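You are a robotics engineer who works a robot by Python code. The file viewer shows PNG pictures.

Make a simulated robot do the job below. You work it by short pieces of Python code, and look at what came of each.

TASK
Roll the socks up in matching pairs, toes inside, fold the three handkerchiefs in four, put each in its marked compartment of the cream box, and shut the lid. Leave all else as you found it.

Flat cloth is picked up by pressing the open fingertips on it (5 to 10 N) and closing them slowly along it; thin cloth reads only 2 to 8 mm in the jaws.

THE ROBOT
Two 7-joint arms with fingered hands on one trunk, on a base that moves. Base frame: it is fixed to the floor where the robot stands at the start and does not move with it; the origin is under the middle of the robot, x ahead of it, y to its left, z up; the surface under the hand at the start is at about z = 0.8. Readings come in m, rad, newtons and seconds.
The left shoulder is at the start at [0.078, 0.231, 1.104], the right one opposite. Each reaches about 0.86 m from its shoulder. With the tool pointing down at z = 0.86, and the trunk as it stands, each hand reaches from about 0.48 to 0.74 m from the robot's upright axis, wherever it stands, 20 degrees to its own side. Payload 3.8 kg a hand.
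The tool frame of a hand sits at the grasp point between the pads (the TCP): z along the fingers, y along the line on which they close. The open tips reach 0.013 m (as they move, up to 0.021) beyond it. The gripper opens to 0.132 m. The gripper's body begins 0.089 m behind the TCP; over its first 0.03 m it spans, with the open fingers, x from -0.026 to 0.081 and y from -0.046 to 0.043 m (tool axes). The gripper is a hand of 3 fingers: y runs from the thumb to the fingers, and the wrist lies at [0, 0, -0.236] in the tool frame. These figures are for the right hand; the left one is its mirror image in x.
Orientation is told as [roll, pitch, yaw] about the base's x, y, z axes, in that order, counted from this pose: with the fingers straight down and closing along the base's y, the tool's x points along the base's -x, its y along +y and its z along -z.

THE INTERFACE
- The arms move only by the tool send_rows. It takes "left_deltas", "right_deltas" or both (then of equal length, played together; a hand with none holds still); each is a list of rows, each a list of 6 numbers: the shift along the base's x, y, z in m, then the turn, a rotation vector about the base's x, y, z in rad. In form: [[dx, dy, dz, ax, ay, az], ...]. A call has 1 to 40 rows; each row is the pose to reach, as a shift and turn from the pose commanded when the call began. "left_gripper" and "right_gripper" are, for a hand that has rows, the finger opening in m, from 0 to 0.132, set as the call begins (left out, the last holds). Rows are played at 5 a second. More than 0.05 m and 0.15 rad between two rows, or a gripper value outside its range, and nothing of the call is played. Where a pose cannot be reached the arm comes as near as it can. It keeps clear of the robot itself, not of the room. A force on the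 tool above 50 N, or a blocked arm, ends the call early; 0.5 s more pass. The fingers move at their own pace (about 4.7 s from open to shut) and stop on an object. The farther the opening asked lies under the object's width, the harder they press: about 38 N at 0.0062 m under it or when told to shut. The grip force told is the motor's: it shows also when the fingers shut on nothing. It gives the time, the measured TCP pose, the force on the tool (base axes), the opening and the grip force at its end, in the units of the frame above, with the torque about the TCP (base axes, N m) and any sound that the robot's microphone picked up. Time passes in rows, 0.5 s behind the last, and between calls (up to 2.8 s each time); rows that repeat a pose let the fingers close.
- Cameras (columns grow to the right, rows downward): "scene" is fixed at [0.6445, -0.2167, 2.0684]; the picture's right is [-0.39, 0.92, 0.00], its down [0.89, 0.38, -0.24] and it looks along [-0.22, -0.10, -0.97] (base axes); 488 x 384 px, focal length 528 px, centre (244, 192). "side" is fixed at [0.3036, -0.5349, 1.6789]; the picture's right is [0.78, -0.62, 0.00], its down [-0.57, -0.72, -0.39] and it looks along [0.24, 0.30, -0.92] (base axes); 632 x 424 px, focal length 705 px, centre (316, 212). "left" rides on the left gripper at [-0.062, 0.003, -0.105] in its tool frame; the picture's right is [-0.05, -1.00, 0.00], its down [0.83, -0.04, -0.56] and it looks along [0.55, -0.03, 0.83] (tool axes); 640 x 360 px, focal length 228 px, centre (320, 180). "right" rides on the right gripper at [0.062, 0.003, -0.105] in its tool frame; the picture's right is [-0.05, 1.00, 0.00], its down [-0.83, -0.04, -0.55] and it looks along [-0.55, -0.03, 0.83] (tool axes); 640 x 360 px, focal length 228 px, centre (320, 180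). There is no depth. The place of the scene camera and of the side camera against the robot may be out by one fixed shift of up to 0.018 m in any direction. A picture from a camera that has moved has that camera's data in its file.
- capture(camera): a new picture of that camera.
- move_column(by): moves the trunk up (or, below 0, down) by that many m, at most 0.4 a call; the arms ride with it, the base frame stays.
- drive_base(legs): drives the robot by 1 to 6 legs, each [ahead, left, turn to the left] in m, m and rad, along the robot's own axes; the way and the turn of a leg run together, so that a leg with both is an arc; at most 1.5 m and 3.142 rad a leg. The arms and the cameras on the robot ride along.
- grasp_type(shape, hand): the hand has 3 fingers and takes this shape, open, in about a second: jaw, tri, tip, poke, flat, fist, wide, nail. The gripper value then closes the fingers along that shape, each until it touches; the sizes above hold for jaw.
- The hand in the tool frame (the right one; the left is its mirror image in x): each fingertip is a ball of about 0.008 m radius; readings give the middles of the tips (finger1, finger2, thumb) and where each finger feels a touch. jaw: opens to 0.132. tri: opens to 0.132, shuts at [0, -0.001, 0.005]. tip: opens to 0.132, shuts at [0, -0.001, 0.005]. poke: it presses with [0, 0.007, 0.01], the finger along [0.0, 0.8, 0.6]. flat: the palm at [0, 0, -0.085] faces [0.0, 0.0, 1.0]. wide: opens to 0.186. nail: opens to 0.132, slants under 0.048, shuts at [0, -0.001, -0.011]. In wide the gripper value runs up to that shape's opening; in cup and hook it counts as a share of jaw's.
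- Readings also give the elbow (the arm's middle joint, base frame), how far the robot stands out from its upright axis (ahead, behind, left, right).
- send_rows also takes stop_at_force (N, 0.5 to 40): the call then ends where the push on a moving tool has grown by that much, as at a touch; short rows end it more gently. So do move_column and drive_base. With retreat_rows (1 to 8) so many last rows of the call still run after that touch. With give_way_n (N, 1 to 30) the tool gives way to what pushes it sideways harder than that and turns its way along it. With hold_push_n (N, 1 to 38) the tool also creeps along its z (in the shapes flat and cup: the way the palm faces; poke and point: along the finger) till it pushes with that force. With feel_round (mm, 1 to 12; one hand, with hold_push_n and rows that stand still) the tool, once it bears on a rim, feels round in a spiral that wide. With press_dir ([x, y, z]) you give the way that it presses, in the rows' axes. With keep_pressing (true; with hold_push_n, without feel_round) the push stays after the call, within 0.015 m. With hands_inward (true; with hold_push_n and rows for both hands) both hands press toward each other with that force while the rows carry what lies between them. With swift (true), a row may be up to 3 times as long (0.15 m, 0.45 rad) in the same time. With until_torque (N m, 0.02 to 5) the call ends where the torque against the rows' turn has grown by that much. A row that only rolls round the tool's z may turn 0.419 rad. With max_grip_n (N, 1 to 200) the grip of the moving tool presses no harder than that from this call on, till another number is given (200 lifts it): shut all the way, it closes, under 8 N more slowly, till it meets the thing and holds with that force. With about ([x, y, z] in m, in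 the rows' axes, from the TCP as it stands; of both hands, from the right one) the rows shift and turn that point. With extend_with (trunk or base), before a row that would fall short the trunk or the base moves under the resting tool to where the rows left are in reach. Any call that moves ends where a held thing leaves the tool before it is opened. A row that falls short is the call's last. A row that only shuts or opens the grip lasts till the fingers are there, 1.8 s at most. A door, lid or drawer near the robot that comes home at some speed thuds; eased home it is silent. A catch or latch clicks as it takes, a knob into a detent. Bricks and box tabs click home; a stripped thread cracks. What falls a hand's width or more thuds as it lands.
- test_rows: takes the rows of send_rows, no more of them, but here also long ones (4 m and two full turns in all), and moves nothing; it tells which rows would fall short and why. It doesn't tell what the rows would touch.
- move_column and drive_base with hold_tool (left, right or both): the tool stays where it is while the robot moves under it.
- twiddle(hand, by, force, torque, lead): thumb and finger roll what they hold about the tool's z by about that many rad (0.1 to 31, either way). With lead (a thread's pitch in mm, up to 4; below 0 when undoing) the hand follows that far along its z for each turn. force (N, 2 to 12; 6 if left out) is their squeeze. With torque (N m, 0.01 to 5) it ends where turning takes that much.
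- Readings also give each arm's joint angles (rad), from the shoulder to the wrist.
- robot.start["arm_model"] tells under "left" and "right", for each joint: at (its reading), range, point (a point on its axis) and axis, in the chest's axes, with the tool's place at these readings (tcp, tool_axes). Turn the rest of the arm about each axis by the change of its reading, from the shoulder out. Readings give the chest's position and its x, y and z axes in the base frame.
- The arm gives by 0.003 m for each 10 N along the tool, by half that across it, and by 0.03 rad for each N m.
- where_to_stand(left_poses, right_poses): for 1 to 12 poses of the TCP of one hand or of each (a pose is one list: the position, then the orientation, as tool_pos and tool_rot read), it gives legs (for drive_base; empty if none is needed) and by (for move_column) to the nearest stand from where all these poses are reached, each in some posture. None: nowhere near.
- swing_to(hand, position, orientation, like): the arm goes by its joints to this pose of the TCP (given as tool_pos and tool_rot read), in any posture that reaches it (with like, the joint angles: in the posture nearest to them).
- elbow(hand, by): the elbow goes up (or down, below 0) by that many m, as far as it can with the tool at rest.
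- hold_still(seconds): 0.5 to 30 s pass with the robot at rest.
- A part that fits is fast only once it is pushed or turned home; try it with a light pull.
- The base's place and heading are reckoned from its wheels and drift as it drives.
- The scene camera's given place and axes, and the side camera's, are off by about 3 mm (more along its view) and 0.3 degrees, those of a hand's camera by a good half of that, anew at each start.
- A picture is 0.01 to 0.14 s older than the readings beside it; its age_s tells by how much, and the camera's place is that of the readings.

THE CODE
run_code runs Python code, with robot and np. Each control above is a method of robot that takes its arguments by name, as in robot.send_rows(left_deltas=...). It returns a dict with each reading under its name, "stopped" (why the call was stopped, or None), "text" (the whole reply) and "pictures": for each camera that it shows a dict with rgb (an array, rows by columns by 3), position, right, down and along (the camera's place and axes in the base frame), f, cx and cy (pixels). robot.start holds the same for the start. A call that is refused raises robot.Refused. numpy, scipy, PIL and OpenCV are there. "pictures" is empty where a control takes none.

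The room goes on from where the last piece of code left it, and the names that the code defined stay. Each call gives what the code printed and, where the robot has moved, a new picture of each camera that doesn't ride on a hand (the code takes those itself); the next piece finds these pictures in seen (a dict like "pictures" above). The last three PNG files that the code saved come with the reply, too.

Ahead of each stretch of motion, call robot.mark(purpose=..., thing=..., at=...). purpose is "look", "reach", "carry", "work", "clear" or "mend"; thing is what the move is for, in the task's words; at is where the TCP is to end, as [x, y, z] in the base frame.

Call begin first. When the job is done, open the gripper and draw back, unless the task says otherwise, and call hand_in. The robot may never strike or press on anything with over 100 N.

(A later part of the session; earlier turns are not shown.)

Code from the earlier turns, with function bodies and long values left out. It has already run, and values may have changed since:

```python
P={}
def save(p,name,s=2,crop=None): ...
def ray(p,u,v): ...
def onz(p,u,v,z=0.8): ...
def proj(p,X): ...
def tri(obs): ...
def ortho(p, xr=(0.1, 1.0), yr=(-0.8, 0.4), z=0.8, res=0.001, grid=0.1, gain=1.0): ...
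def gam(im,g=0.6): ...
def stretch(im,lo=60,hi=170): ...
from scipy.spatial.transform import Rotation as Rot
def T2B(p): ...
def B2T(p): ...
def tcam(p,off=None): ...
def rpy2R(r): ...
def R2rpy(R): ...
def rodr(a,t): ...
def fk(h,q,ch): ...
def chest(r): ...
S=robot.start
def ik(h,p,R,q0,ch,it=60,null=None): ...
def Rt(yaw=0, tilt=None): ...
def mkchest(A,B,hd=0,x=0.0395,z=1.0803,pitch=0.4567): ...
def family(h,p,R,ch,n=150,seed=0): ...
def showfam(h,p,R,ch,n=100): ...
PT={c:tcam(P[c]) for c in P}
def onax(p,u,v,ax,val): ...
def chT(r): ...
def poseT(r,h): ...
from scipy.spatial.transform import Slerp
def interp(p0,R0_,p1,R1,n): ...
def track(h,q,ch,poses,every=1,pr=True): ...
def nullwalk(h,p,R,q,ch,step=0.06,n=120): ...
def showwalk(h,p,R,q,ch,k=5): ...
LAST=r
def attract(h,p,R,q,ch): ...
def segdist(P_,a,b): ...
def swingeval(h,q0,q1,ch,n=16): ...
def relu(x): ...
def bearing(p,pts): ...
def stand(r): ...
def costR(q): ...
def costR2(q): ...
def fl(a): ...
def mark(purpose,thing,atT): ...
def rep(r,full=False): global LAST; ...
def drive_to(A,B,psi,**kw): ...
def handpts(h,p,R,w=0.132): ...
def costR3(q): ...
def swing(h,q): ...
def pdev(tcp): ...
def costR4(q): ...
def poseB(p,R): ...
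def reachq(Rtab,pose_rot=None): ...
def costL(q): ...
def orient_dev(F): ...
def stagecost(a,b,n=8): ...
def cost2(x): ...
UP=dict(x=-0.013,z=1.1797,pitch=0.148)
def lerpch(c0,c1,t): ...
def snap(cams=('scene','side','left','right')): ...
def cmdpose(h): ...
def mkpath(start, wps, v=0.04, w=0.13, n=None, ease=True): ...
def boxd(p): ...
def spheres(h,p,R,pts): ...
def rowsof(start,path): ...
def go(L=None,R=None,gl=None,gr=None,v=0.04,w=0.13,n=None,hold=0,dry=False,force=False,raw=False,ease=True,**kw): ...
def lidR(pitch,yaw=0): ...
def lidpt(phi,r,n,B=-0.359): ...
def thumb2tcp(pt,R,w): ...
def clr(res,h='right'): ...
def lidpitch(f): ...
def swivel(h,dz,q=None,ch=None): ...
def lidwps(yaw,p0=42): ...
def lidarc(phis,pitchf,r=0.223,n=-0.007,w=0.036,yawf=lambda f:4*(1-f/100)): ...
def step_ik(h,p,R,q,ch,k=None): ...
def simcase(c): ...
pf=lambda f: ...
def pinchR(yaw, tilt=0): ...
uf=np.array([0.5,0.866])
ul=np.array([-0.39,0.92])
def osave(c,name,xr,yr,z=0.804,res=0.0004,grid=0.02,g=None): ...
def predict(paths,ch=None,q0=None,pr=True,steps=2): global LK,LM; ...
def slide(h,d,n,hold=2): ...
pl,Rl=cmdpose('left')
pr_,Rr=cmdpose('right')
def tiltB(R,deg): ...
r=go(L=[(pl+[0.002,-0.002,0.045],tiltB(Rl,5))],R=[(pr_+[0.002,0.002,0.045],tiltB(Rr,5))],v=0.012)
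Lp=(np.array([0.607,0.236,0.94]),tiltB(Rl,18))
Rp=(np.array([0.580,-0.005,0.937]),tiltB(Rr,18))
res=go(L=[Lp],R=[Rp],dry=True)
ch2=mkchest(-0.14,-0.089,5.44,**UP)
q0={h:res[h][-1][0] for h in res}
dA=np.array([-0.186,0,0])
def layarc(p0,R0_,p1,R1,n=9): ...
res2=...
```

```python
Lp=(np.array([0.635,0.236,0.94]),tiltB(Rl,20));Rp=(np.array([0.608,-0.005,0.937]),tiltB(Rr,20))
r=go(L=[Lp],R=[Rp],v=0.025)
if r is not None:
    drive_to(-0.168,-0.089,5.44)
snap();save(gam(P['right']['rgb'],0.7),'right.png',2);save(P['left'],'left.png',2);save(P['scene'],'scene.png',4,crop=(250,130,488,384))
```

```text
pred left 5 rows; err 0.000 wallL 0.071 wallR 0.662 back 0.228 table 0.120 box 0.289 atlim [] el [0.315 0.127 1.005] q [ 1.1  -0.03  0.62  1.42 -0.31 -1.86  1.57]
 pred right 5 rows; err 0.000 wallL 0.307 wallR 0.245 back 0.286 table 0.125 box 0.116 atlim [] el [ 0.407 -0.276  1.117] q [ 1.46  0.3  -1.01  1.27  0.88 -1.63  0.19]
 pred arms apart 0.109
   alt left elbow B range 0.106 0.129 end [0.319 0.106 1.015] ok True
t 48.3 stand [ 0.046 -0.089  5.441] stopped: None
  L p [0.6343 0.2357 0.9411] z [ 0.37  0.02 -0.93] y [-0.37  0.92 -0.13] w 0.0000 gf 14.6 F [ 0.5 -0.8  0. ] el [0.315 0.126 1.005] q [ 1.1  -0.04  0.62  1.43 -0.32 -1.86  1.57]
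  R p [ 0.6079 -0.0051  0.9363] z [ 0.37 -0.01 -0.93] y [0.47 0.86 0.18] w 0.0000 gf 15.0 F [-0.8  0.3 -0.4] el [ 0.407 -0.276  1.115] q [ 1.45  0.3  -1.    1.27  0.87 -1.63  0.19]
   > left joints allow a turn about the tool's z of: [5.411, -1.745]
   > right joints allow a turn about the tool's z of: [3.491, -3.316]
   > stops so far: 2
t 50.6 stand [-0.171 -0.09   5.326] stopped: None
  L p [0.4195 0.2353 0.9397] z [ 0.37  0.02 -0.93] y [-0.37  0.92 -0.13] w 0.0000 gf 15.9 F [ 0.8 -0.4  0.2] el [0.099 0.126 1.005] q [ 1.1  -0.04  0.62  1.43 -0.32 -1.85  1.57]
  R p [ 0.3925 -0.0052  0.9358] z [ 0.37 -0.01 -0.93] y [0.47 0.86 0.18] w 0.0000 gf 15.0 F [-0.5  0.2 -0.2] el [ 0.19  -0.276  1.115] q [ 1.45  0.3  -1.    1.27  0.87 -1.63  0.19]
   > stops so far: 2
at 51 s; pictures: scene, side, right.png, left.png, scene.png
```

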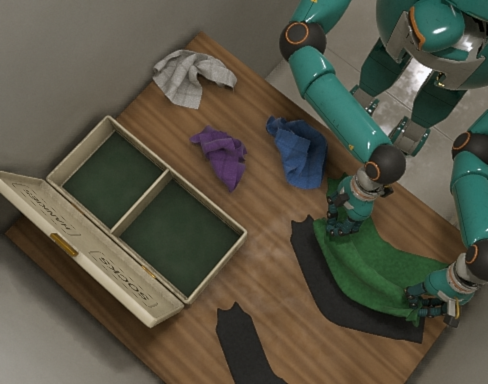

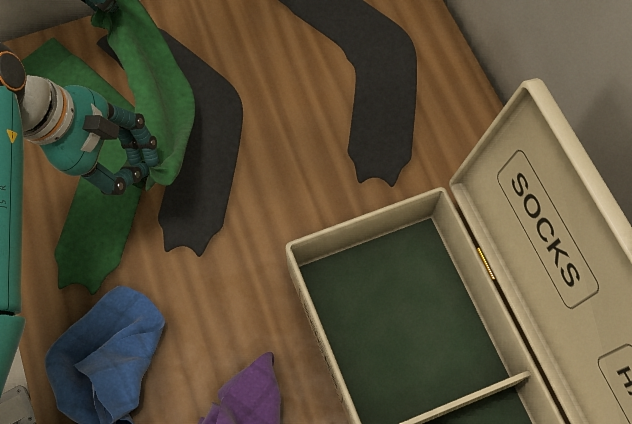

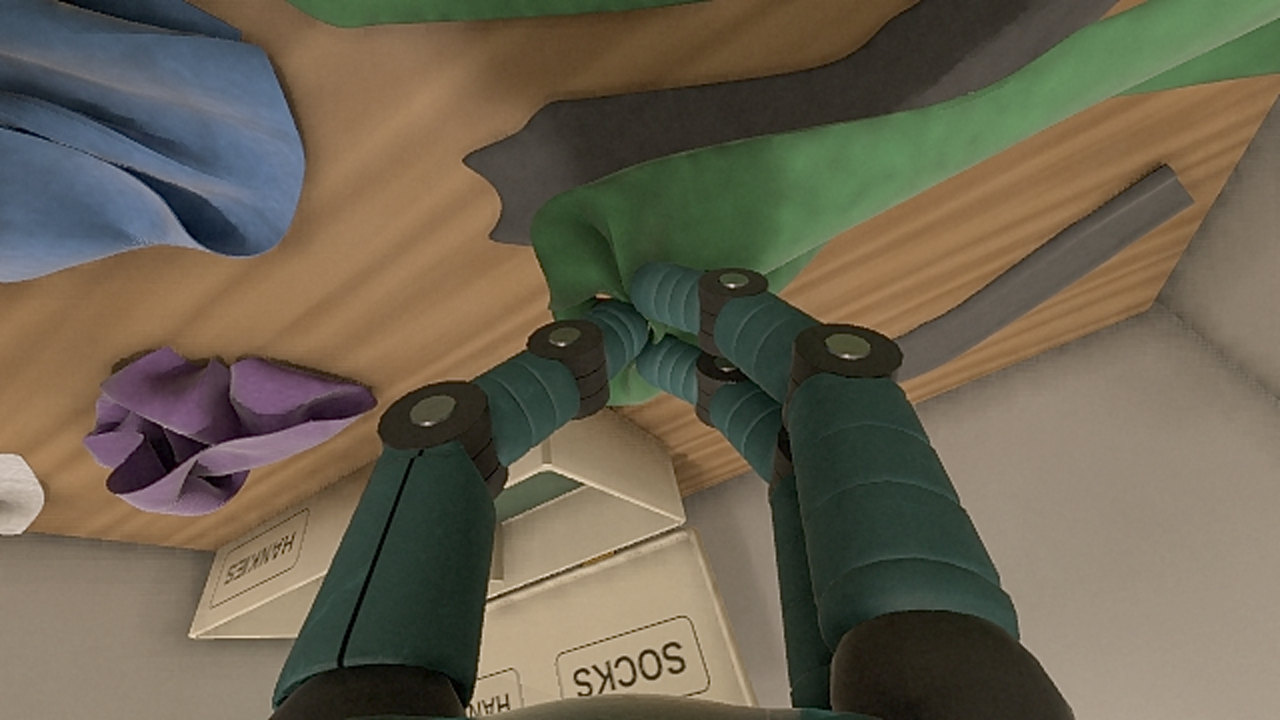

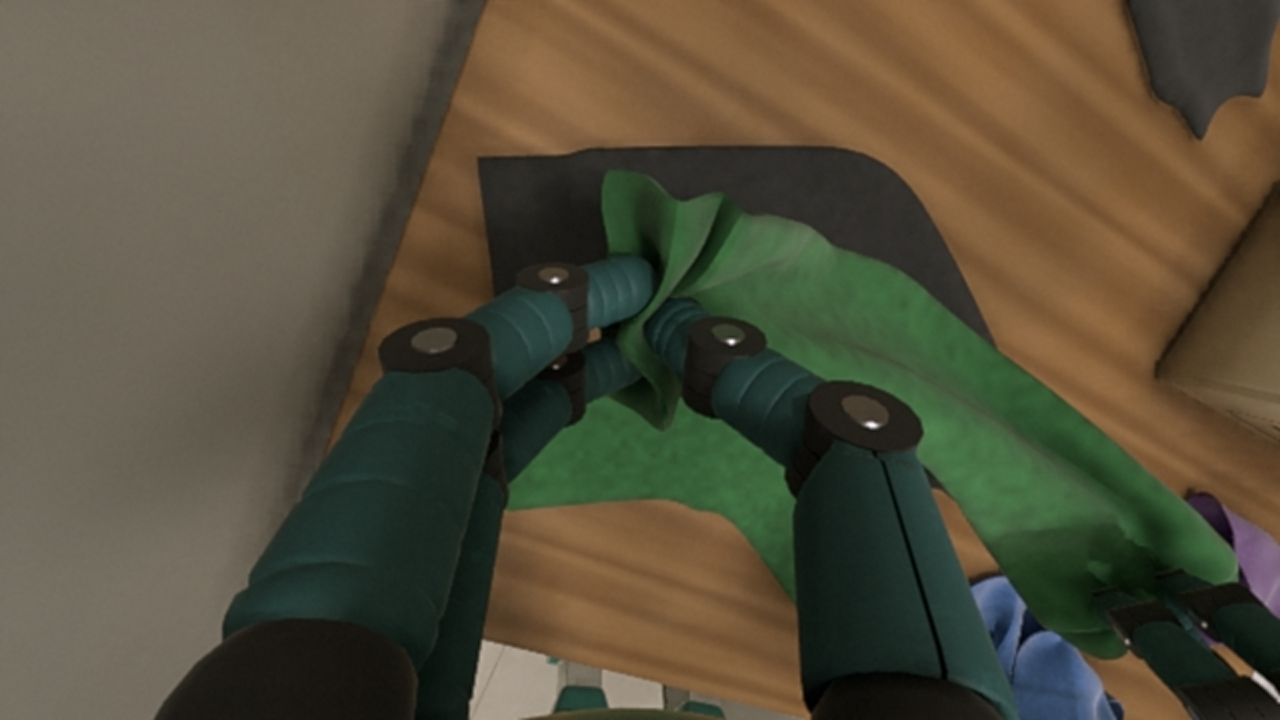

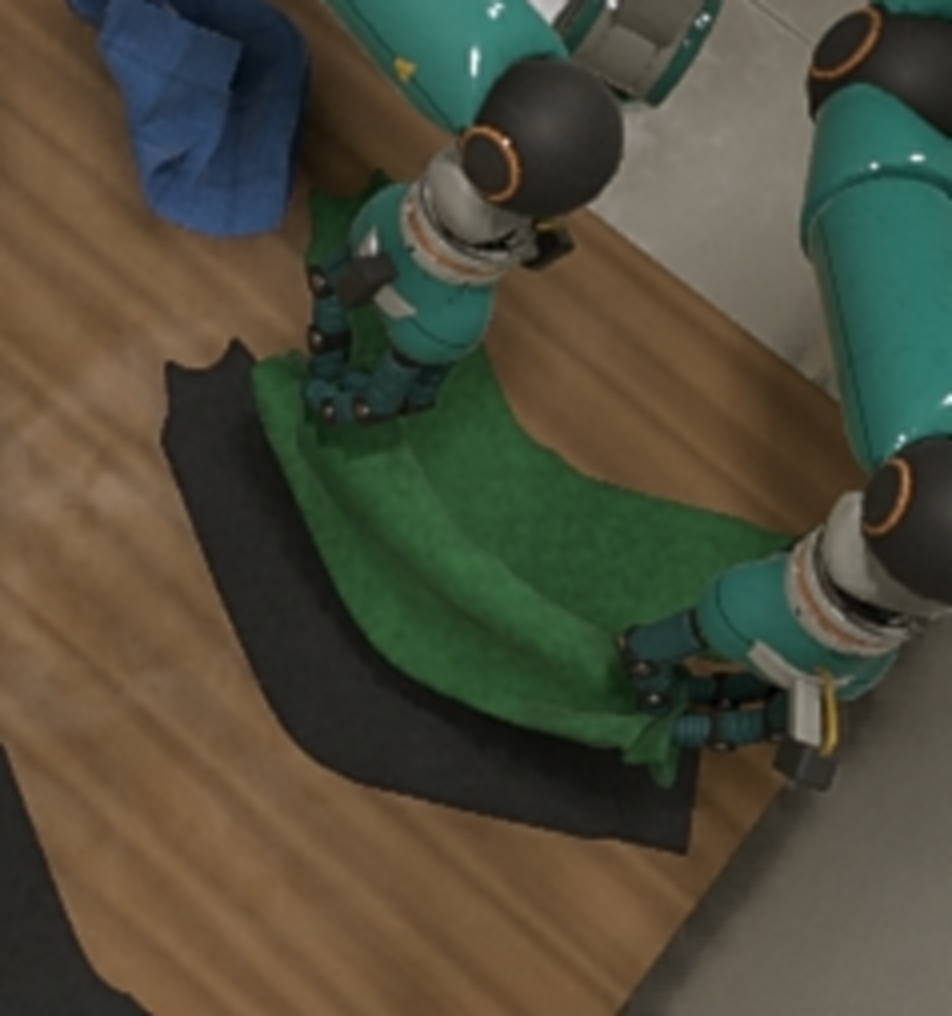

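```python
print('L',onz(PT['left'],478/2,157/2,0.803),onz(PT['left'],1200/2,138/2,0.803),onz(PT['left'],1156/2,376/2,0.80))
print('R',onz(PT['right'],463/2,160/2,0.803),onz(PT['right'],489/2,237/2,0.803))
S0=tcam(S['pictures']['scene'])
print('S',onz(S0,1266/3,1029/3,0.803),onz(S0,708/3,905/3,0.803),onz(S0,928/3,644/3,0.803),onz(S0,875/3,661/3,0.803))
print('G1',[onz(S0,u/3,v/3,0.803).round(4) for u,v in [(1035,517),(983,532),(1376,799),(1359,898)]])
print('G2',[onz(S0,u/3,v/3,0.803).round(4) for u,v in [(831,764),(776,780),(1171,1077)]])
```

```text
L [0.45313207 0.31916572 0.803     ] [ 0.65773345 -0.06903321  0.803     ] [ 0.52436834 -0.15515193  0.8       ]
R [ 0.37784862 -0.06257074  0.803     ] [ 0.41475153 -0.08442999  0.803     ]
S [0.4491781  0.32291901 0.803     ] [ 0.65435862 -0.06584371  0.803     ] [ 0.37986873 -0.06352332  0.803     ] [ 0.41867438 -0.0877301   0.803     ]
G1 [array([ 0.2381, -0.0624,  0.803 ]), array([ 0.2762, -0.0875,  0.803 ]), array([0.2488, 0.2874, 0.803 ]), array([0.3214, 0.3212, 0.803 ])]
G2 [array([ 0.5066, -0.0621,  0.803 ]), array([ 0.5448, -0.0876,  0.803 ]), array([0.5247, 0.2879, 0.803 ])]
at 51 s; pictures: none, as the robot has not moved
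```

```python
wL=[([0.365,0.237,0.895],tiltB(Rl,17)),([0.338,0.239,0.848],tiltB(Rl,10)),([0.3158,0.2396,0.8215],tiltB(Rl,4))]
wR=[([0.342,-0.007,0.892],tiltB(Rr,17)),([0.316,-0.008,0.845],tiltB(Rr,10)),([0.2946,-0.0085,0.8185],tiltB(Rr,4))]
r=go(L=wL,R=wR,v=0.018)
snap();save(gam(P['right']['rgb'],0.7),'right.png',2);save(P['left'],'left.png',2);save(P['scene'],'scene.png',5,crop=(280,130,488,340))
```

```text
pred left 10 rows; err 0.000 wallL 0.069 wallR 0.650 back 0.451 table 0.082 box 0.385 atlim [] el [0.043 0.118 0.942] q [ 0.85 -0.11  0.59  1.53 -0.38 -1.96  1.5 ]
 pred right 10 rows; err 0.000 wallL 0.307 wallR 0.238 back 0.508 table 0.079 box 0.221 atlim [] el [ 0.166 -0.285  1.044] q [ 1.24  0.25 -1.04  1.34  0.95 -1.64  0.25]
 pred arms apart 0.104
   alt left elbow B range 0.084 0.121 end [0.054 0.084 0.959] ok True
t 53.4 stand [-0.172 -0.09   5.326] stopped: None
  L p [0.3152 0.2398 0.8224] z [ 0.1   0.01 -1.  ] y [-0.39  0.92 -0.03] w 0.0000 gf 15.1 F [ 0.8 -0.5  1. ] el [0.043 0.117 0.943] q [ 0.85 -0.11  0.6   1.53 -0.39 -1.96  1.5 ]
  R p [ 0.2941 -0.0084  0.8185] z [ 0.1  -0.01 -0.99] y [0.5  0.87 0.04] w 0.0000 gf 15.3 F [0.2 0.4 1.3] el [ 0.164 -0.286  1.042] q [ 1.23  0.25 -1.03  1.34  0.94 -1.64  0.24]
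   > left joints allow a turn about the tool's z of: [5.411, -1.92]
   > right joints allow a turn about the tool's z of: [3.316, -3.316]
   > stops so far: 2
at 54 s; pictures: scene, side, right.png, left.png, scene.png
```

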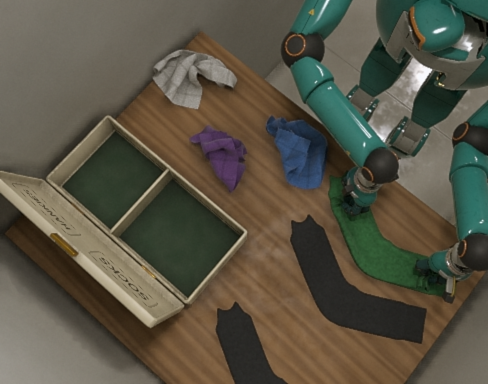

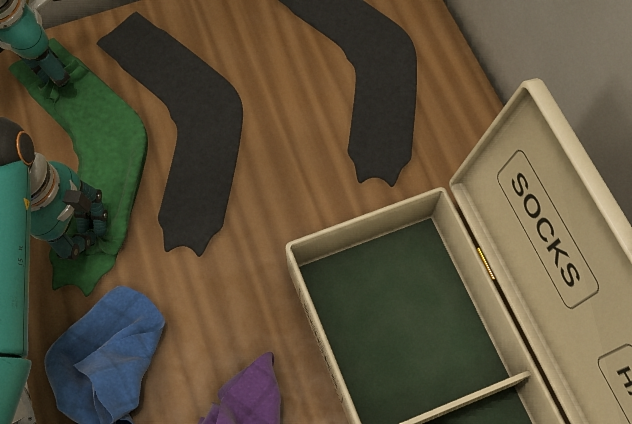

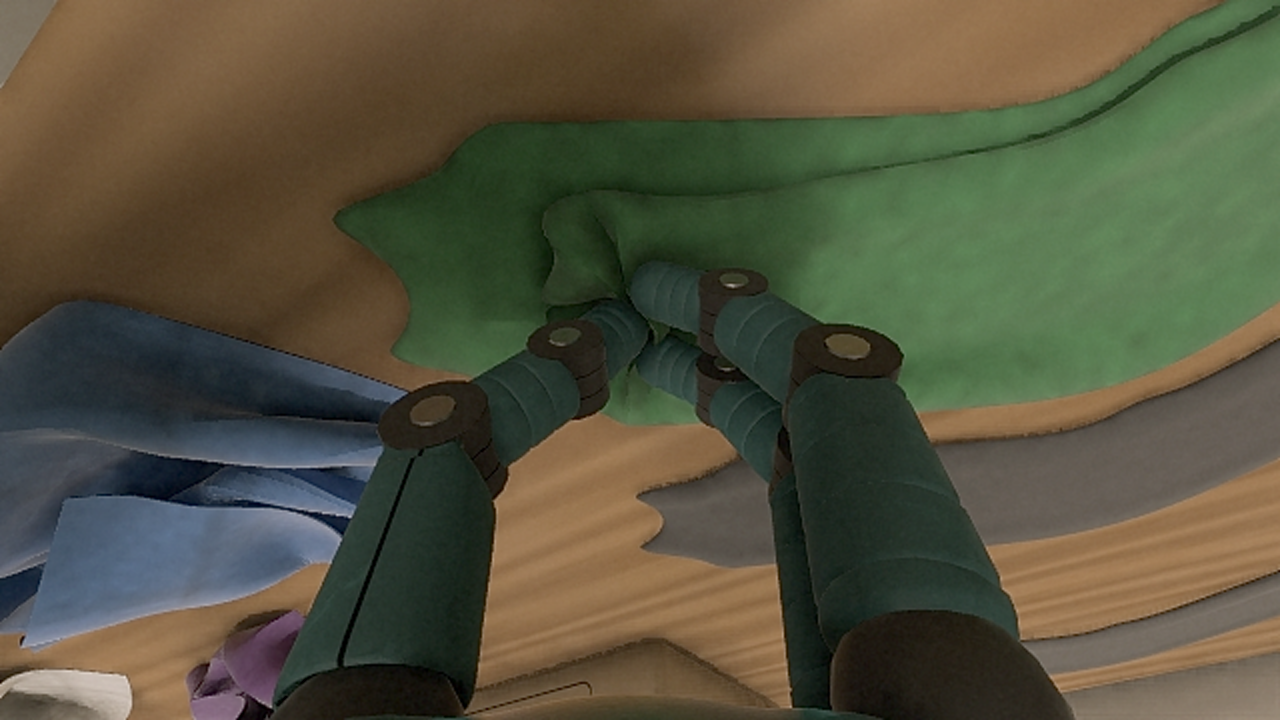

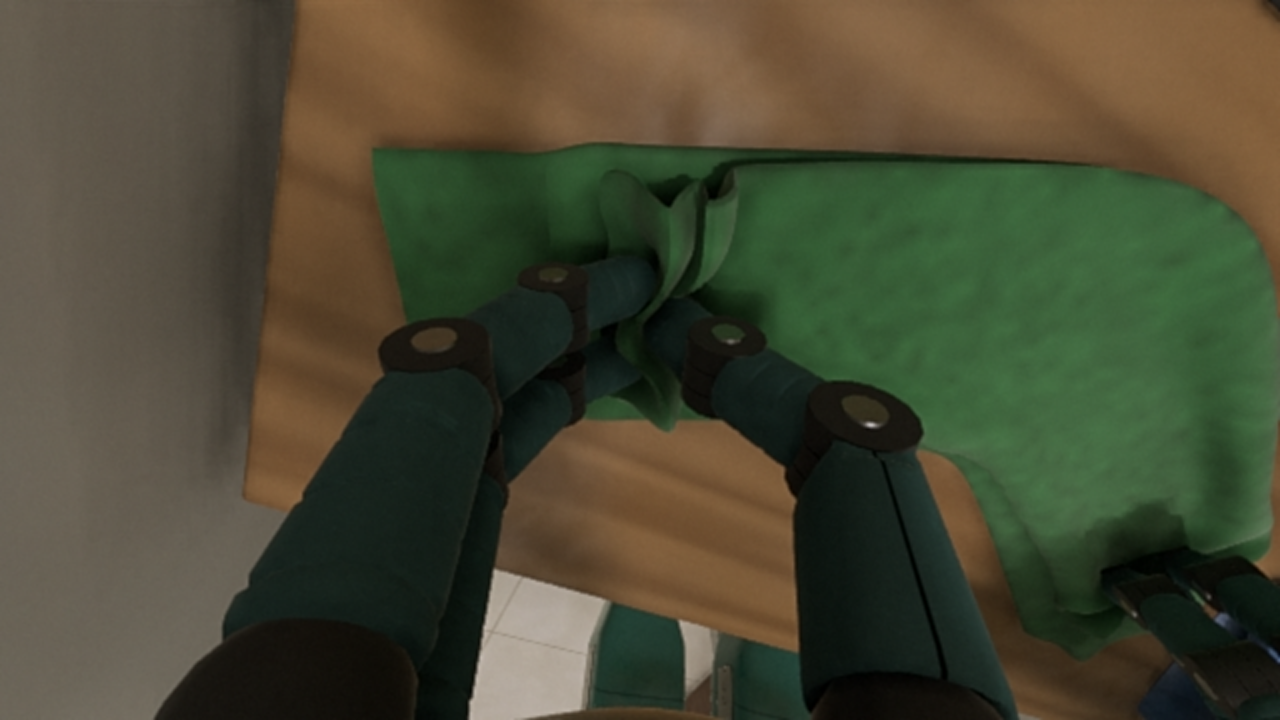

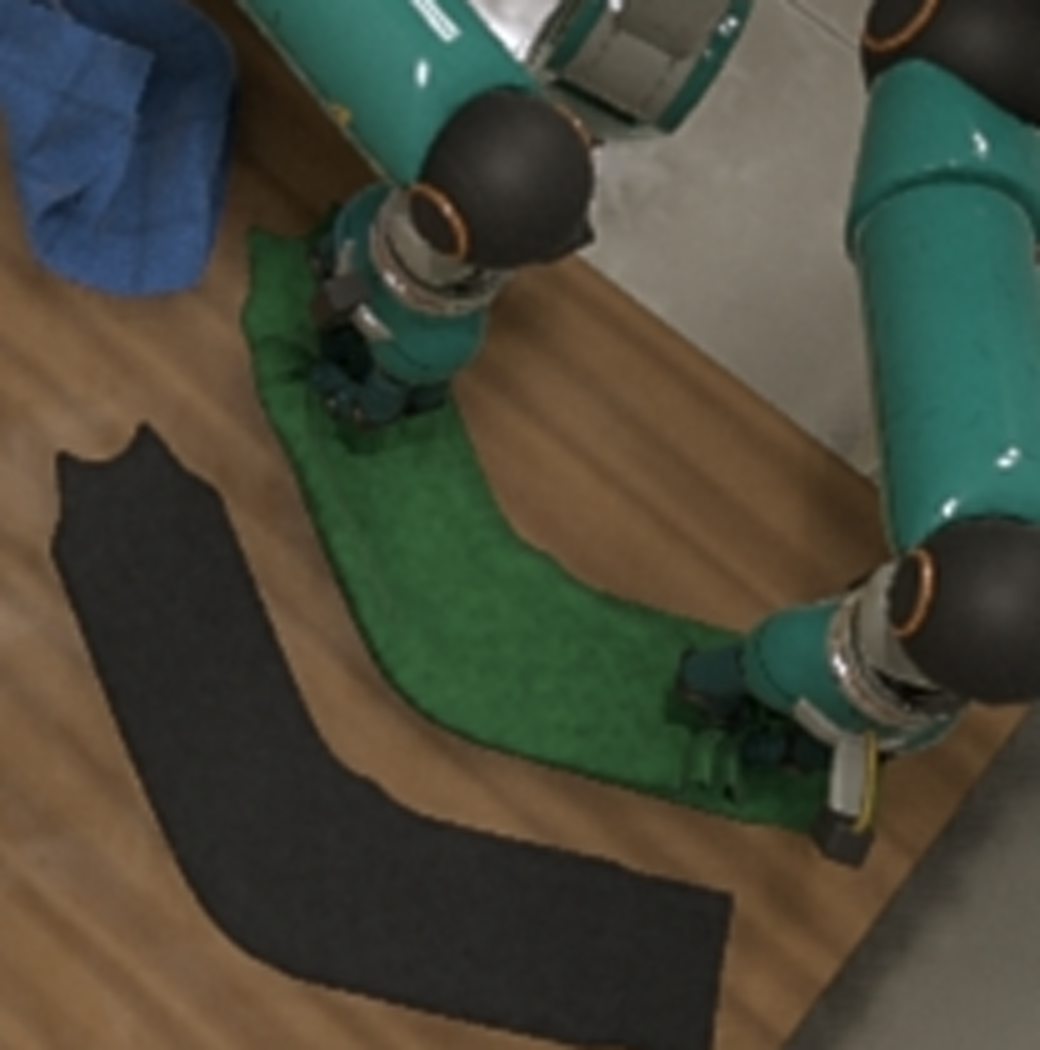

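```python
mark('clear','green sock',[0.278,-0.025,0.816])
pl=np.array([0.3155,0.240,0.8178]);pr_=np.array([0.290,-0.0055,0.8148])
r=go(L=[(pl,tiltB(Rl,1))],R=[(pr_,tiltB(Rr,1))],v=0.004,ease=False)
r=go(L=slide('left',0.025*ul,9,1),R=slide('right',-0.025*uf,9,1),raw=True,gl=0.052,gr=0.052)
snap();save(gam(P['right']['rgb'],0.7),'right.png',2);save(P['left'],'left.png',2)
```

```text
pred left 2 rows; err 0.000 wallL 0.068 wallR 0.654 back 0.508 table 0.079 box 0.390 atlim [np.int64(6)] el [0.05  0.122 0.948] q [ 0.88 -0.09  0.6   1.46 -0.4  -1.98  1.51]
 pred right 2 rows; err 0.000 wallL 0.307 wallR 0.241 back 0.566 table 0.076 box 0.230 atlim [] el [ 0.164 -0.278  1.042] q [ 1.23  0.23 -1.02  1.28  0.98 -1.65  0.21]
 pred arms apart 0.104
   alt left elbow B range 0.107 0.112 end [0.054 0.107 0.955] ok True
t 55.7 stand [-0.172 -0.09   5.326] stopped: None
  L p [0.3156 0.2396 0.8188] z [ 0.05  0.02 -1.  ] y [-0.4   0.92 -0.  ] w 0.0000 gf 14.8 F [ 0.9 -0.9  4.6] el [0.049 0.121 0.948] q [ 0.88 -0.1   0.6   1.47 -0.4  -1.98  1.52]
  R p [ 0.2908 -0.006   0.8162] z [ 0.05 -0.01 -1.  ] y [0.5  0.86 0.01] w 0.0000 gf 15.4 F [ 1.  -0.8  5. ] el [ 0.164 -0.277  1.043] q [ 1.24  0.22 -1.01  1.28  0.98 -1.65  0.21]
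   > left joints allow a turn about the tool's z of: [4.538, -1.745]
   > right joints allow a turn about the tool's z of: [3.316, -3.316]
   > stops so far: 2
 pred left 10 rows; err 0.000 wallL 0.046 wallR 0.657 back 0.509 table 0.078 box 0.393 atlim [np.int64(6)] el [0.046 0.133 0.944] q [ 0.86 -0.06  0.62  1.49 -0.39 -1.98  1.47]
 pred right 10 rows; err 0.000 wallL 0.310 wallR 0.230 back 0.566 table 0.076 box 0.229 atlim [] el [ 0.162 -0.303  1.035] q [ 1.19  0.29 -1.01  1.41  0.98 -1.68  0.25]
 pred arms apart 0.107
   alt left elbow B range 0.082 0.114 end [0.066 0.082 0.975] ok True
t 58.3 stand [-0.172 -0.09   5.326] stopped: None
  L p [0.306  0.2626 0.8176] z [ 0.05  0.02 -1.  ] y [-0.4   0.92 -0.  ] w 0.0595 gf 0.1 F [ 0.2 -0.2  0.6] el [0.046 0.133 0.944] q [ 0.86 -0.06  0.62  1.49 -0.39 -1.99  1.47]
  R p [ 0.2778 -0.0275  0.8157] z [ 0.05 -0.01 -1.  ] y [0.5  0.86 0.01] w 0.0299 gf 1.3 F [0.5 0.8 3.3] el [ 0.162 -0.304  1.034] q [ 1.19  0.3  -1.01  1.42  0.98 -1.68  0.25]
   > left joints allow a turn about the tool's z of: [4.538, -1.92]
   > right joints allow a turn about the tool's z of: [3.316, -3.316]
   > stops so far: 2
at 59 s; pictures: scene, side, right.png, left.png
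```

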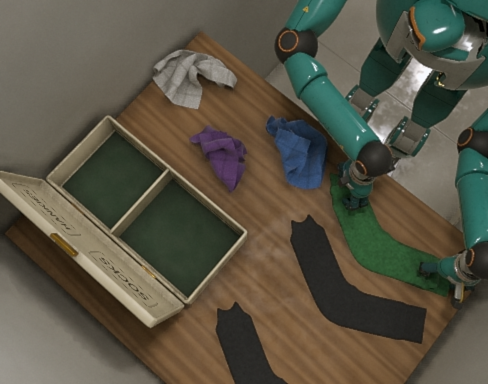

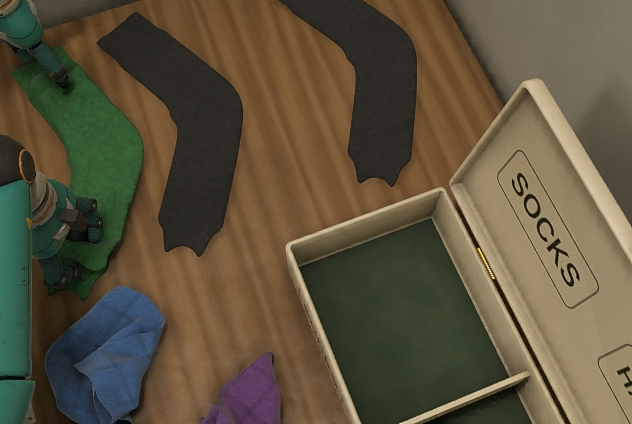

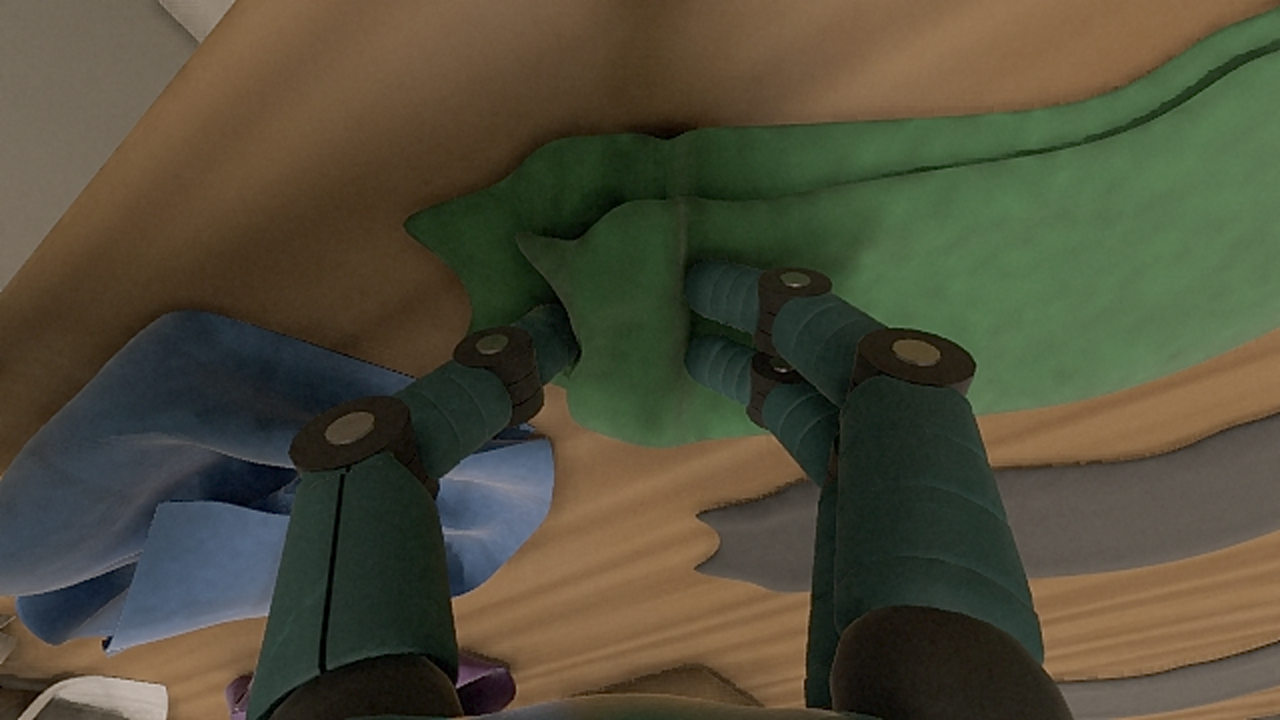

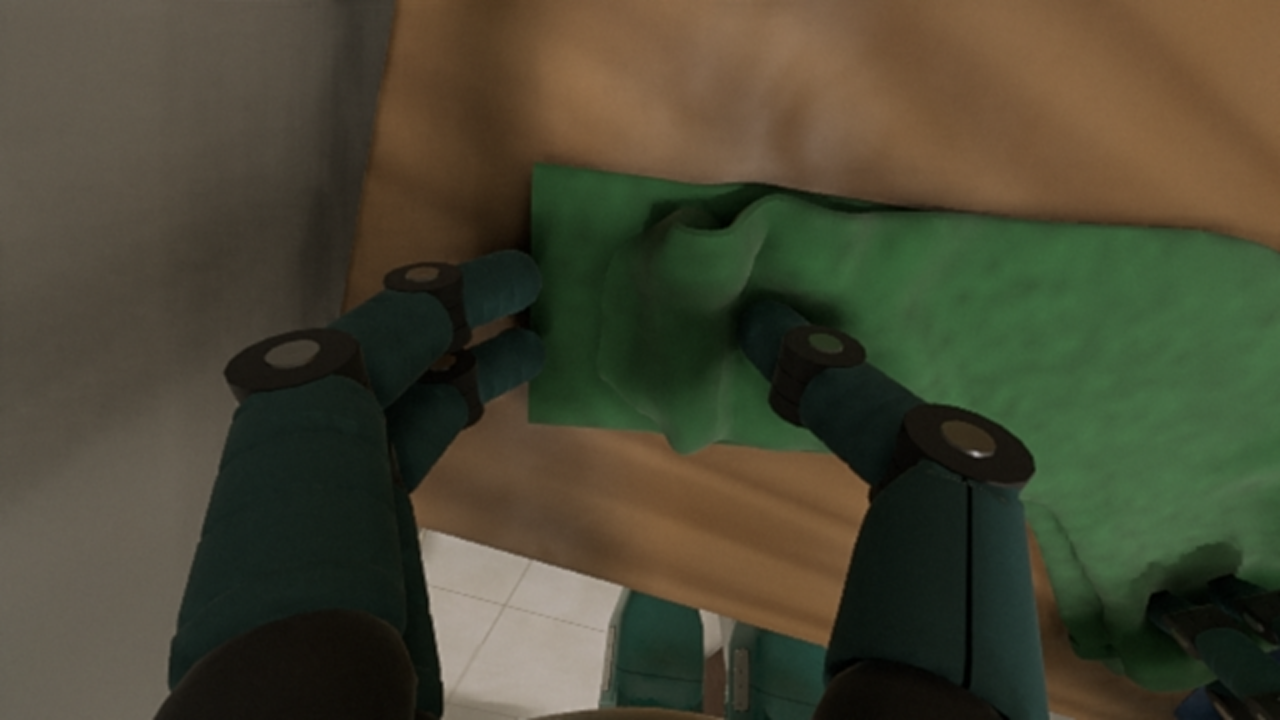

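```python
mark('clear','green socks',[0.28,-0.03,0.89])
pl,Rl2=cmdpose('left');pr_,Rr2=cmdpose('right')
r=go(L=[(pl+[0,0,0.025],None),(pl+[0.02,-0.01,0.075],tiltB(Rl2,14))],R=[(pr_+[0,0,0.025],None),(pr_+[0.0,-0.01,0.075],tiltB(Rr2,2))],v=0.025)
snap();save(gam(P['right']['rgb'],0.7),'right.png',2);save(P['left'],'left.png',2);save(P['side'],'side.png',3,crop=(0,0,260,340))
```

```text
pred left 5 rows; err 0.000 wallL 0.043 wallR 0.618 back 0.519 table 0.088 box 0.419 atlim [np.int64(6)] el [0.061 0.083 0.968] q [ 0.98 -0.21  0.79  1.75 -0.51 -1.94  1.29]
 pred right 5 rows; err 0.000 wallL 0.330 wallR 0.219 back 0.579 table 0.086 box 0.232 atlim [] el [ 0.177 -0.316  1.064] q [ 1.26  0.36 -0.93  1.56  1.05 -1.82  0.32]
 pred arms apart 0.085
   alt left elbow B range 0.066 0.121 end [0.067 0.066 0.981] ok True
t 61.2 stand [-0.172 -0.09   5.326] stopped: None
  L p [0.326  0.2528 0.8927] z [ 0.29  0.02 -0.96] y [-0.38  0.92 -0.1 ] w 0.0517 gf 0.0 F [ 0.4 -0.4  0.1] el [0.058 0.091 0.963] q [ 0.95 -0.19  0.74  1.74 -0.47 -1.96  1.33]
  R p [ 0.2781 -0.0378  0.8906] z [ 0.08 -0.02 -1.  ] y [0.5  0.86 0.03] w 0.0524 gf 0.0 F [-0.2  0.2 -0.1] el [ 0.183 -0.32   1.079] q [ 1.31  0.39 -1.    1.56  1.11 -1.77  0.34]
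   > left joints allow a turn about the tool's z of: [4.363, -2.094]
   > right joints allow a turn about the tool's z of: [2.793, -3.316]
   > stops so far: 2
at 61 s; pictures: scene, side, right.png, left.png, side.png
```

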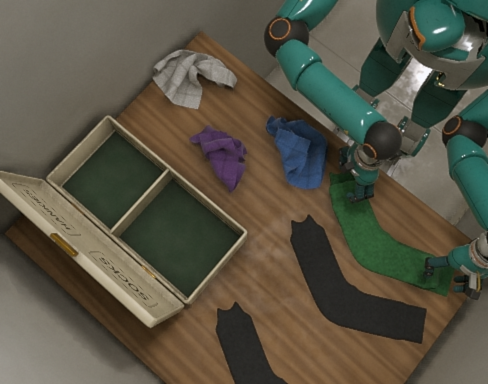

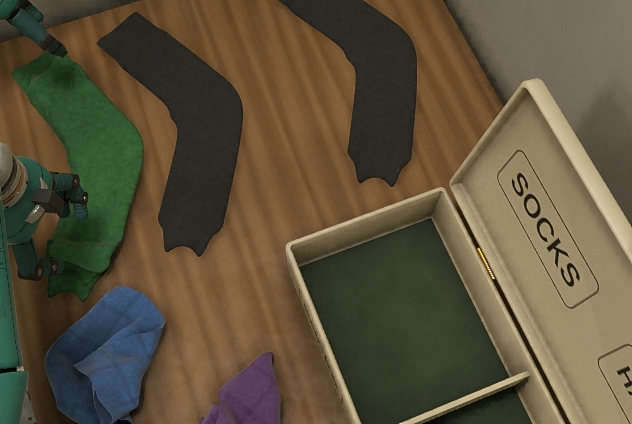

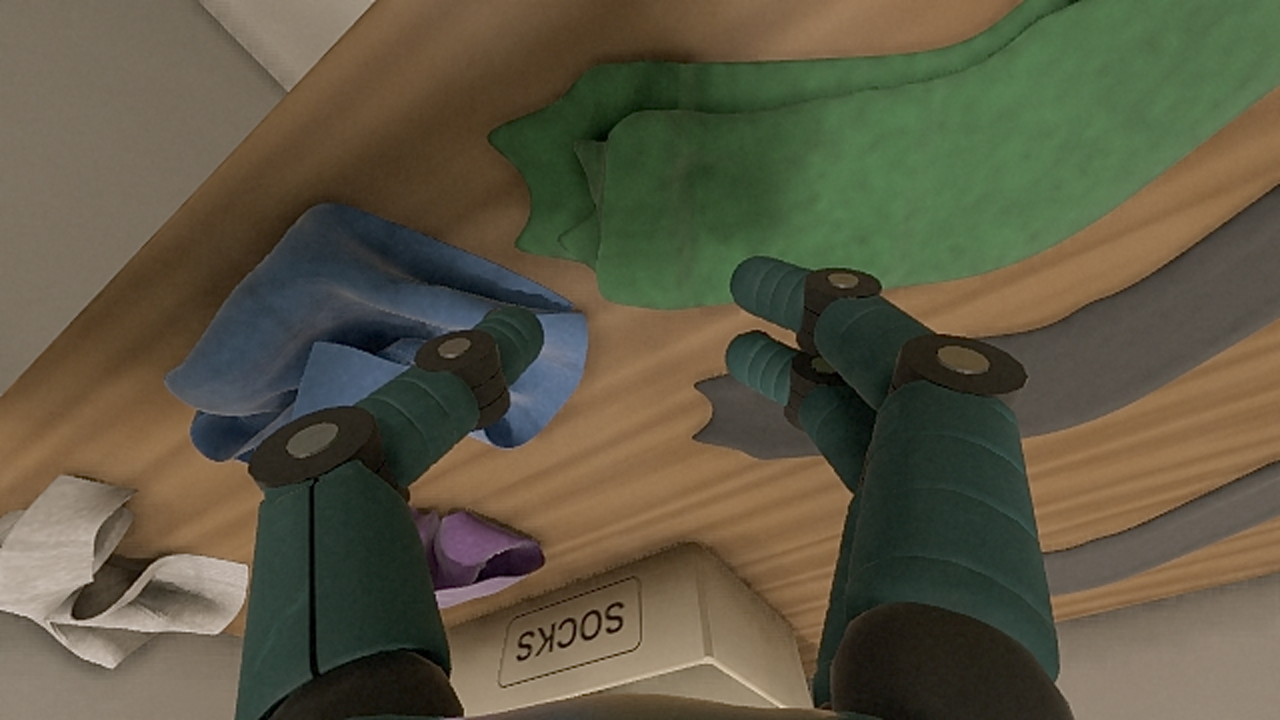

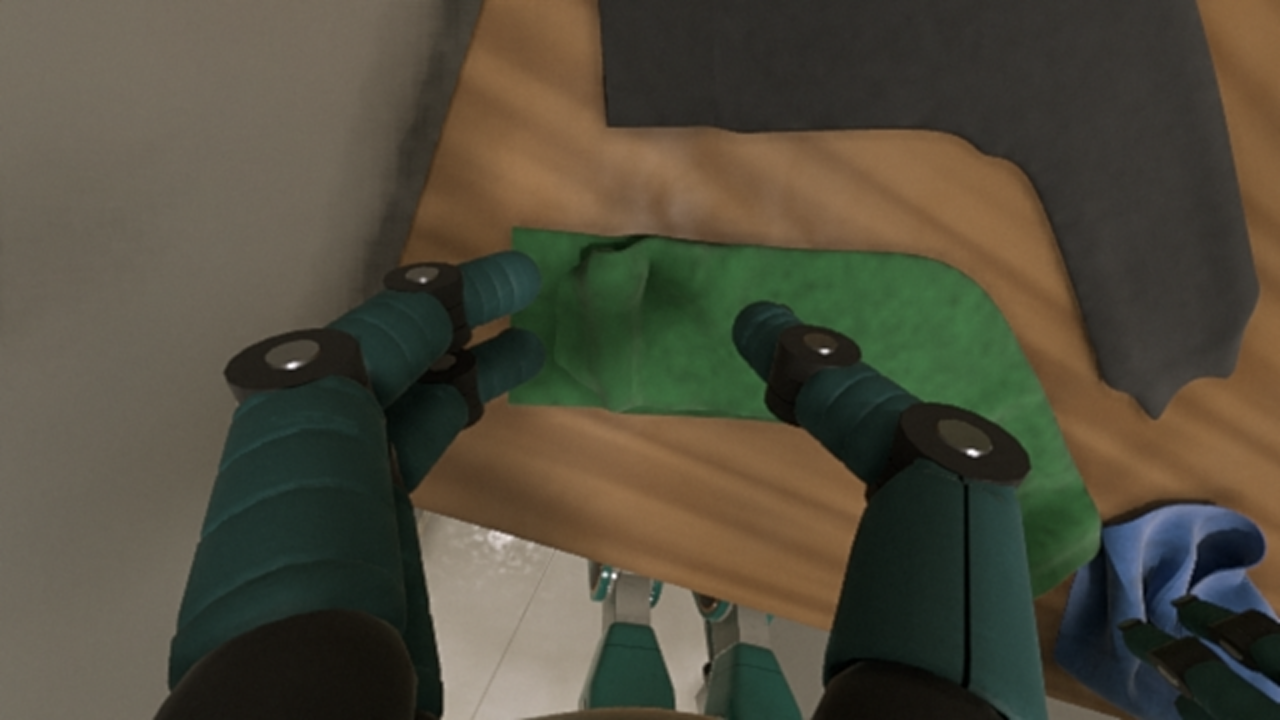

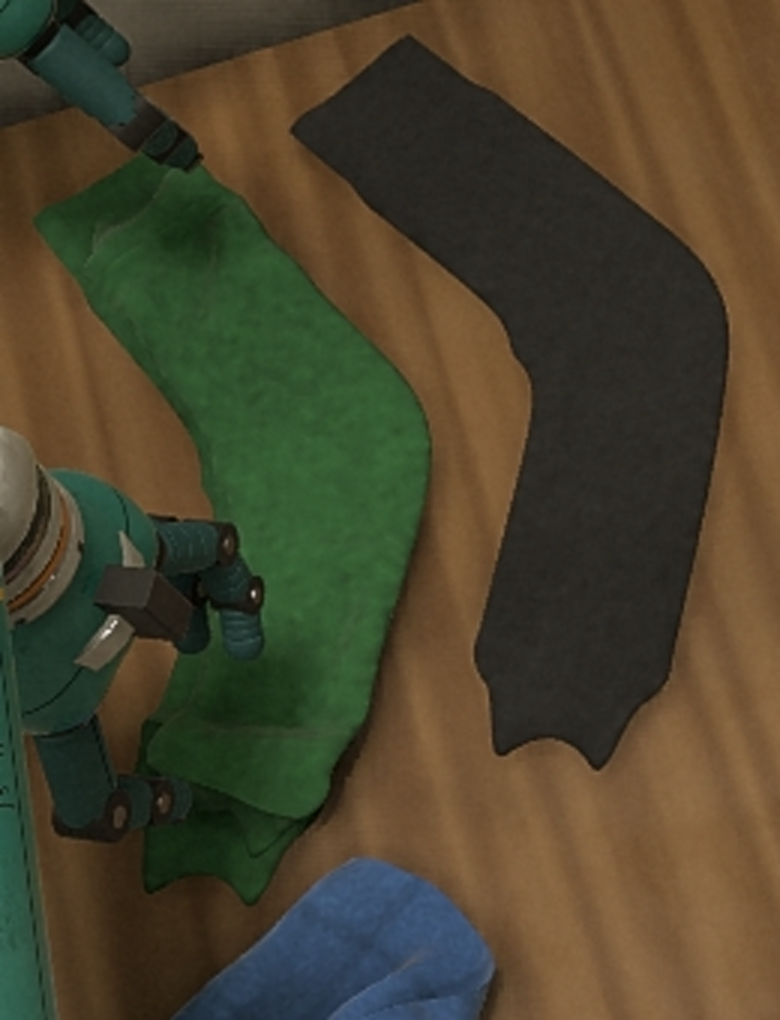

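```python
osave('right','a.png',(0.17,0.45),(-0.14,0.16),g=0.6);osave('side','b.png',(0.17,0.45),(-0.14,0.36),res=0.0005,g=0.7)
save(gam(P['right']['rgb'],0.55),'c.png',6,crop=(230,20,400,170))
```

```text
at 61 s; pictures: a.png, b.png, c.png
```

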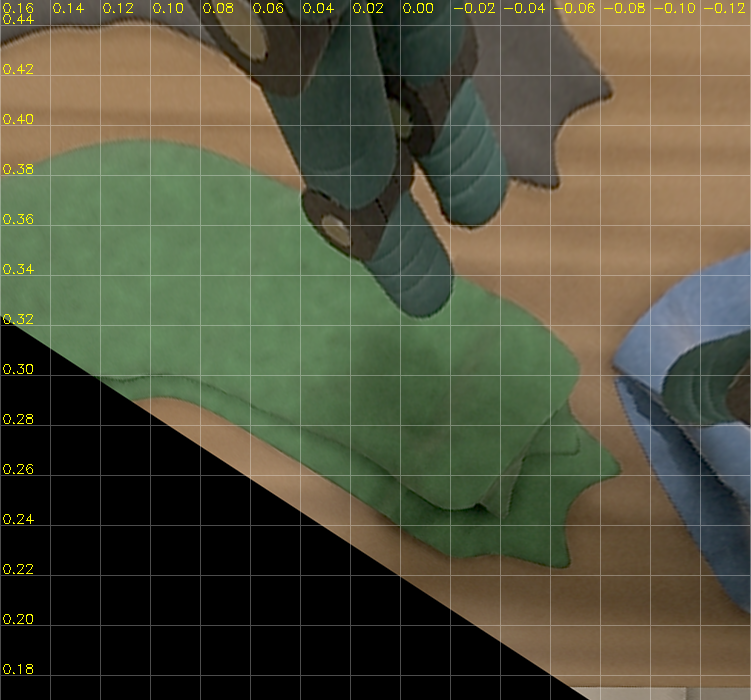

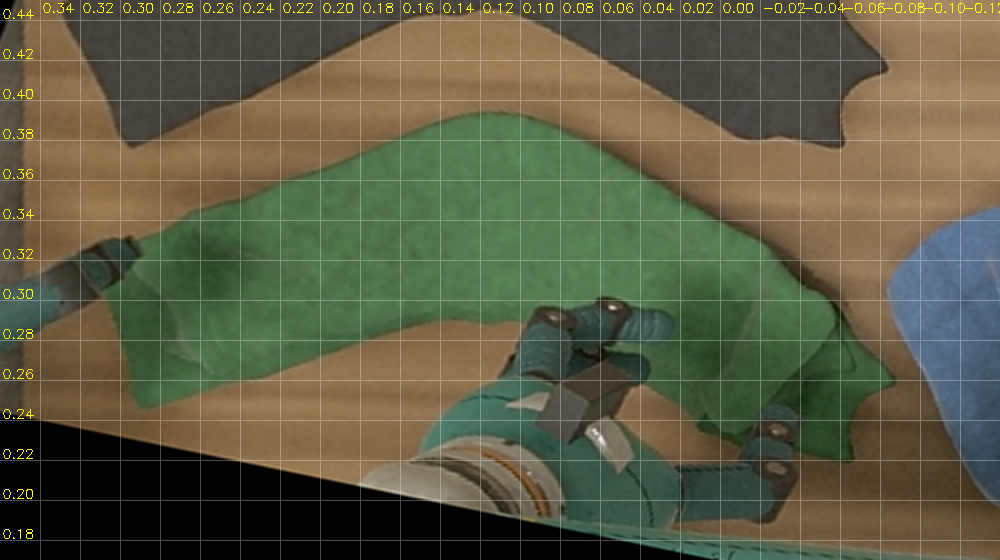

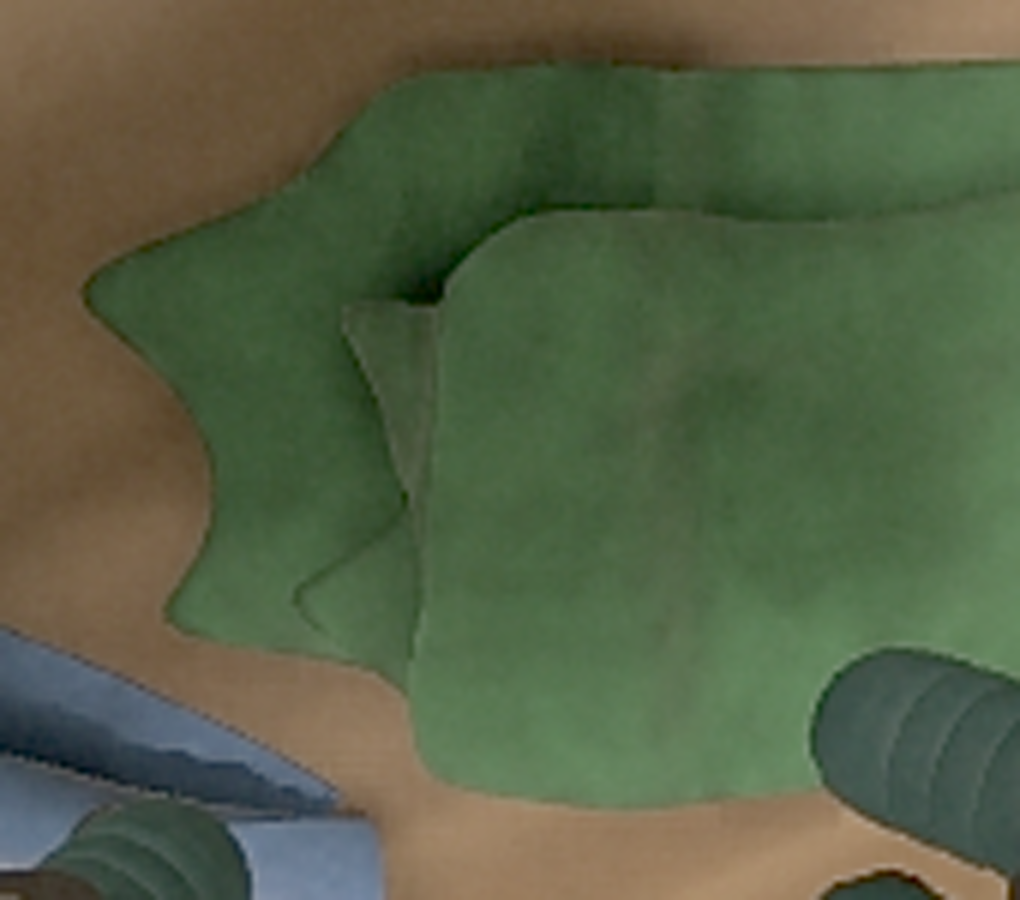

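```python
C0=np.array([0.249,-0.070]);uf=np.array([0.49,0.872]);YAW=-29.3
def sp(s,z,lat=0): return np.r_[C0+s*uf+lat*np.array([uf[1],-uf[0]]),z]
mark('reach','toes of the green socks',sp(0.024,0.815))
Rv=pinchR(YAW,1)
r=go(R=[(sp(0.026,0.85),Rv),(sp(0.024,0.8185),Rv)],gr=0.023,v=0.014)
r=go(R=[],n=3,hold_push_n=6)
snap(['right']);save(gam(P['right']['rgb'],0.55),'a.png',4,crop=(200,40,460,240))
mark('work','green socks',sp(0.024,0.815))
r=go(R=[],n=7,hold_push_n=6,gr=0,max_grip_n=15)
snap(['right','left','side']);save(gam(P['right']['rgb'],0.55),'b.png',4,crop=(200,40,460,240));save(gam(P['side']['rgb'],0.7),'side.png',4,crop=(0,120,200,340))
```

```text
pred right 7 rows; err 0.000 wallL 0.341 wallR 0.203 back 0.586 table 0.079 box 0.234 atlim [] el [ 0.167 -0.332  1.041] q [ 1.19  0.39 -1.06  1.53  1.07 -1.67  0.29]
t 63.0 stand [-0.172 -0.09   5.326] stopped: None
  L p [0.326  0.2528 0.8926] z [ 0.29  0.02 -0.96] y [-0.38  0.92 -0.1 ] w 0.0517 gf 0.1 F [ 0.5 -0.6 -0.1] el [0.058 0.091 0.963] q [ 0.95 -0.19  0.74  1.74 -0.47 -1.96  1.33]
  R p [ 0.2609 -0.0491  0.8182] z [ 0.01 -0.01 -1.  ] y [0.49 0.87 0.  ] w 0.0235 gf 0.0 F [ 0.2 -0.1  0.6] el [ 0.166 -0.332  1.04 ] q [ 1.18  0.39 -1.05  1.53  1.07 -1.67  0.28]
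   > right joints allow a turn about the tool's z of: [2.967, -3.316]
   > stops so far: 2
 pred right 3 rows; err 0.000 wallL 0.353 wallR 0.203 back 0.587 table 0.079 box 0.234 atlim [] el [ 0.166 -0.332  1.04 ] q [ 1.18  0.39 -1.05  1.53  1.07 -1.67  0.28]
t 64.2 stand [-0.172 -0.09   5.326] stopped: None
  L p [0.3256 0.2527 0.8918] z [ 0.29  0.02 -0.96] y [-0.38  0.92 -0.1 ] w 0.0517 gf 0.0 F [ 0.3 -0.6  0. ] el [0.058 0.091 0.963] q [ 0.95 -0.19  0.74  1.74 -0.47 -1.96  1.33]
  R p [ 0.2615 -0.0484  0.8155] z [ 0.02 -0.   -1.  ] y [0.49 0.87 0.01] w 0.0235 gf 0.1 F [-0.1 -0.6  5. ] el [ 0.166 -0.332  1.039] q [ 1.18  0.39 -1.06  1.52  1.06 -1.66  0.28]
   > left_mean force: [0.25, -0.7, 0.04]
   > right_mean force: [-0.12, -0.18, 3.52]
   > right joints allow a turn about the tool's z of: [2.967, -3.316]
   > stops so far: 2
 pred right 7 rows; err 0.000 wallL 0.354 wallR 0.202 back 0.588 table 0.075 box 0.233 atlim [] el [ 0.164 -0.333  1.038] q [ 1.17  0.39 -1.06  1.52  1.06 -1.66  0.28]
t 67.4 stand [-0.172 -0.09   5.326] stopped: None
  L p [0.3252 0.2529 0.8923] z [ 0.29  0.02 -0.96] y [-0.38  0.92 -0.1 ] w 0.0517 gf 0.0 F [ 0.3 -0.5 -0.1] el [0.058 0.091 0.963] q [ 0.95 -0.19  0.74  1.74 -0.47 -1.96  1.33]
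  R p [ 0.2612 -0.0483  0.816 ] z [ 0.02 -0.   -1.  ] y [0.49 0.87 0.01] w 0.0000 gf 14.8 F [0.2 0.1 6. ] el [ 0.166 -0.332  1.039] q [ 1.18  0.38 -1.06  1.52  1.06 -1.66  0.28]
   > left_mean force: [0.21, -0.71, 0.03]
   > right_mean force: [0.04, 0.22, 5.6]
   > right joints allow a turn about the tool's z of: [2.967, -3.316]
   > stops so far: 2
at 67 s; pictures: scene, side, a.png, b.png, side.png
```

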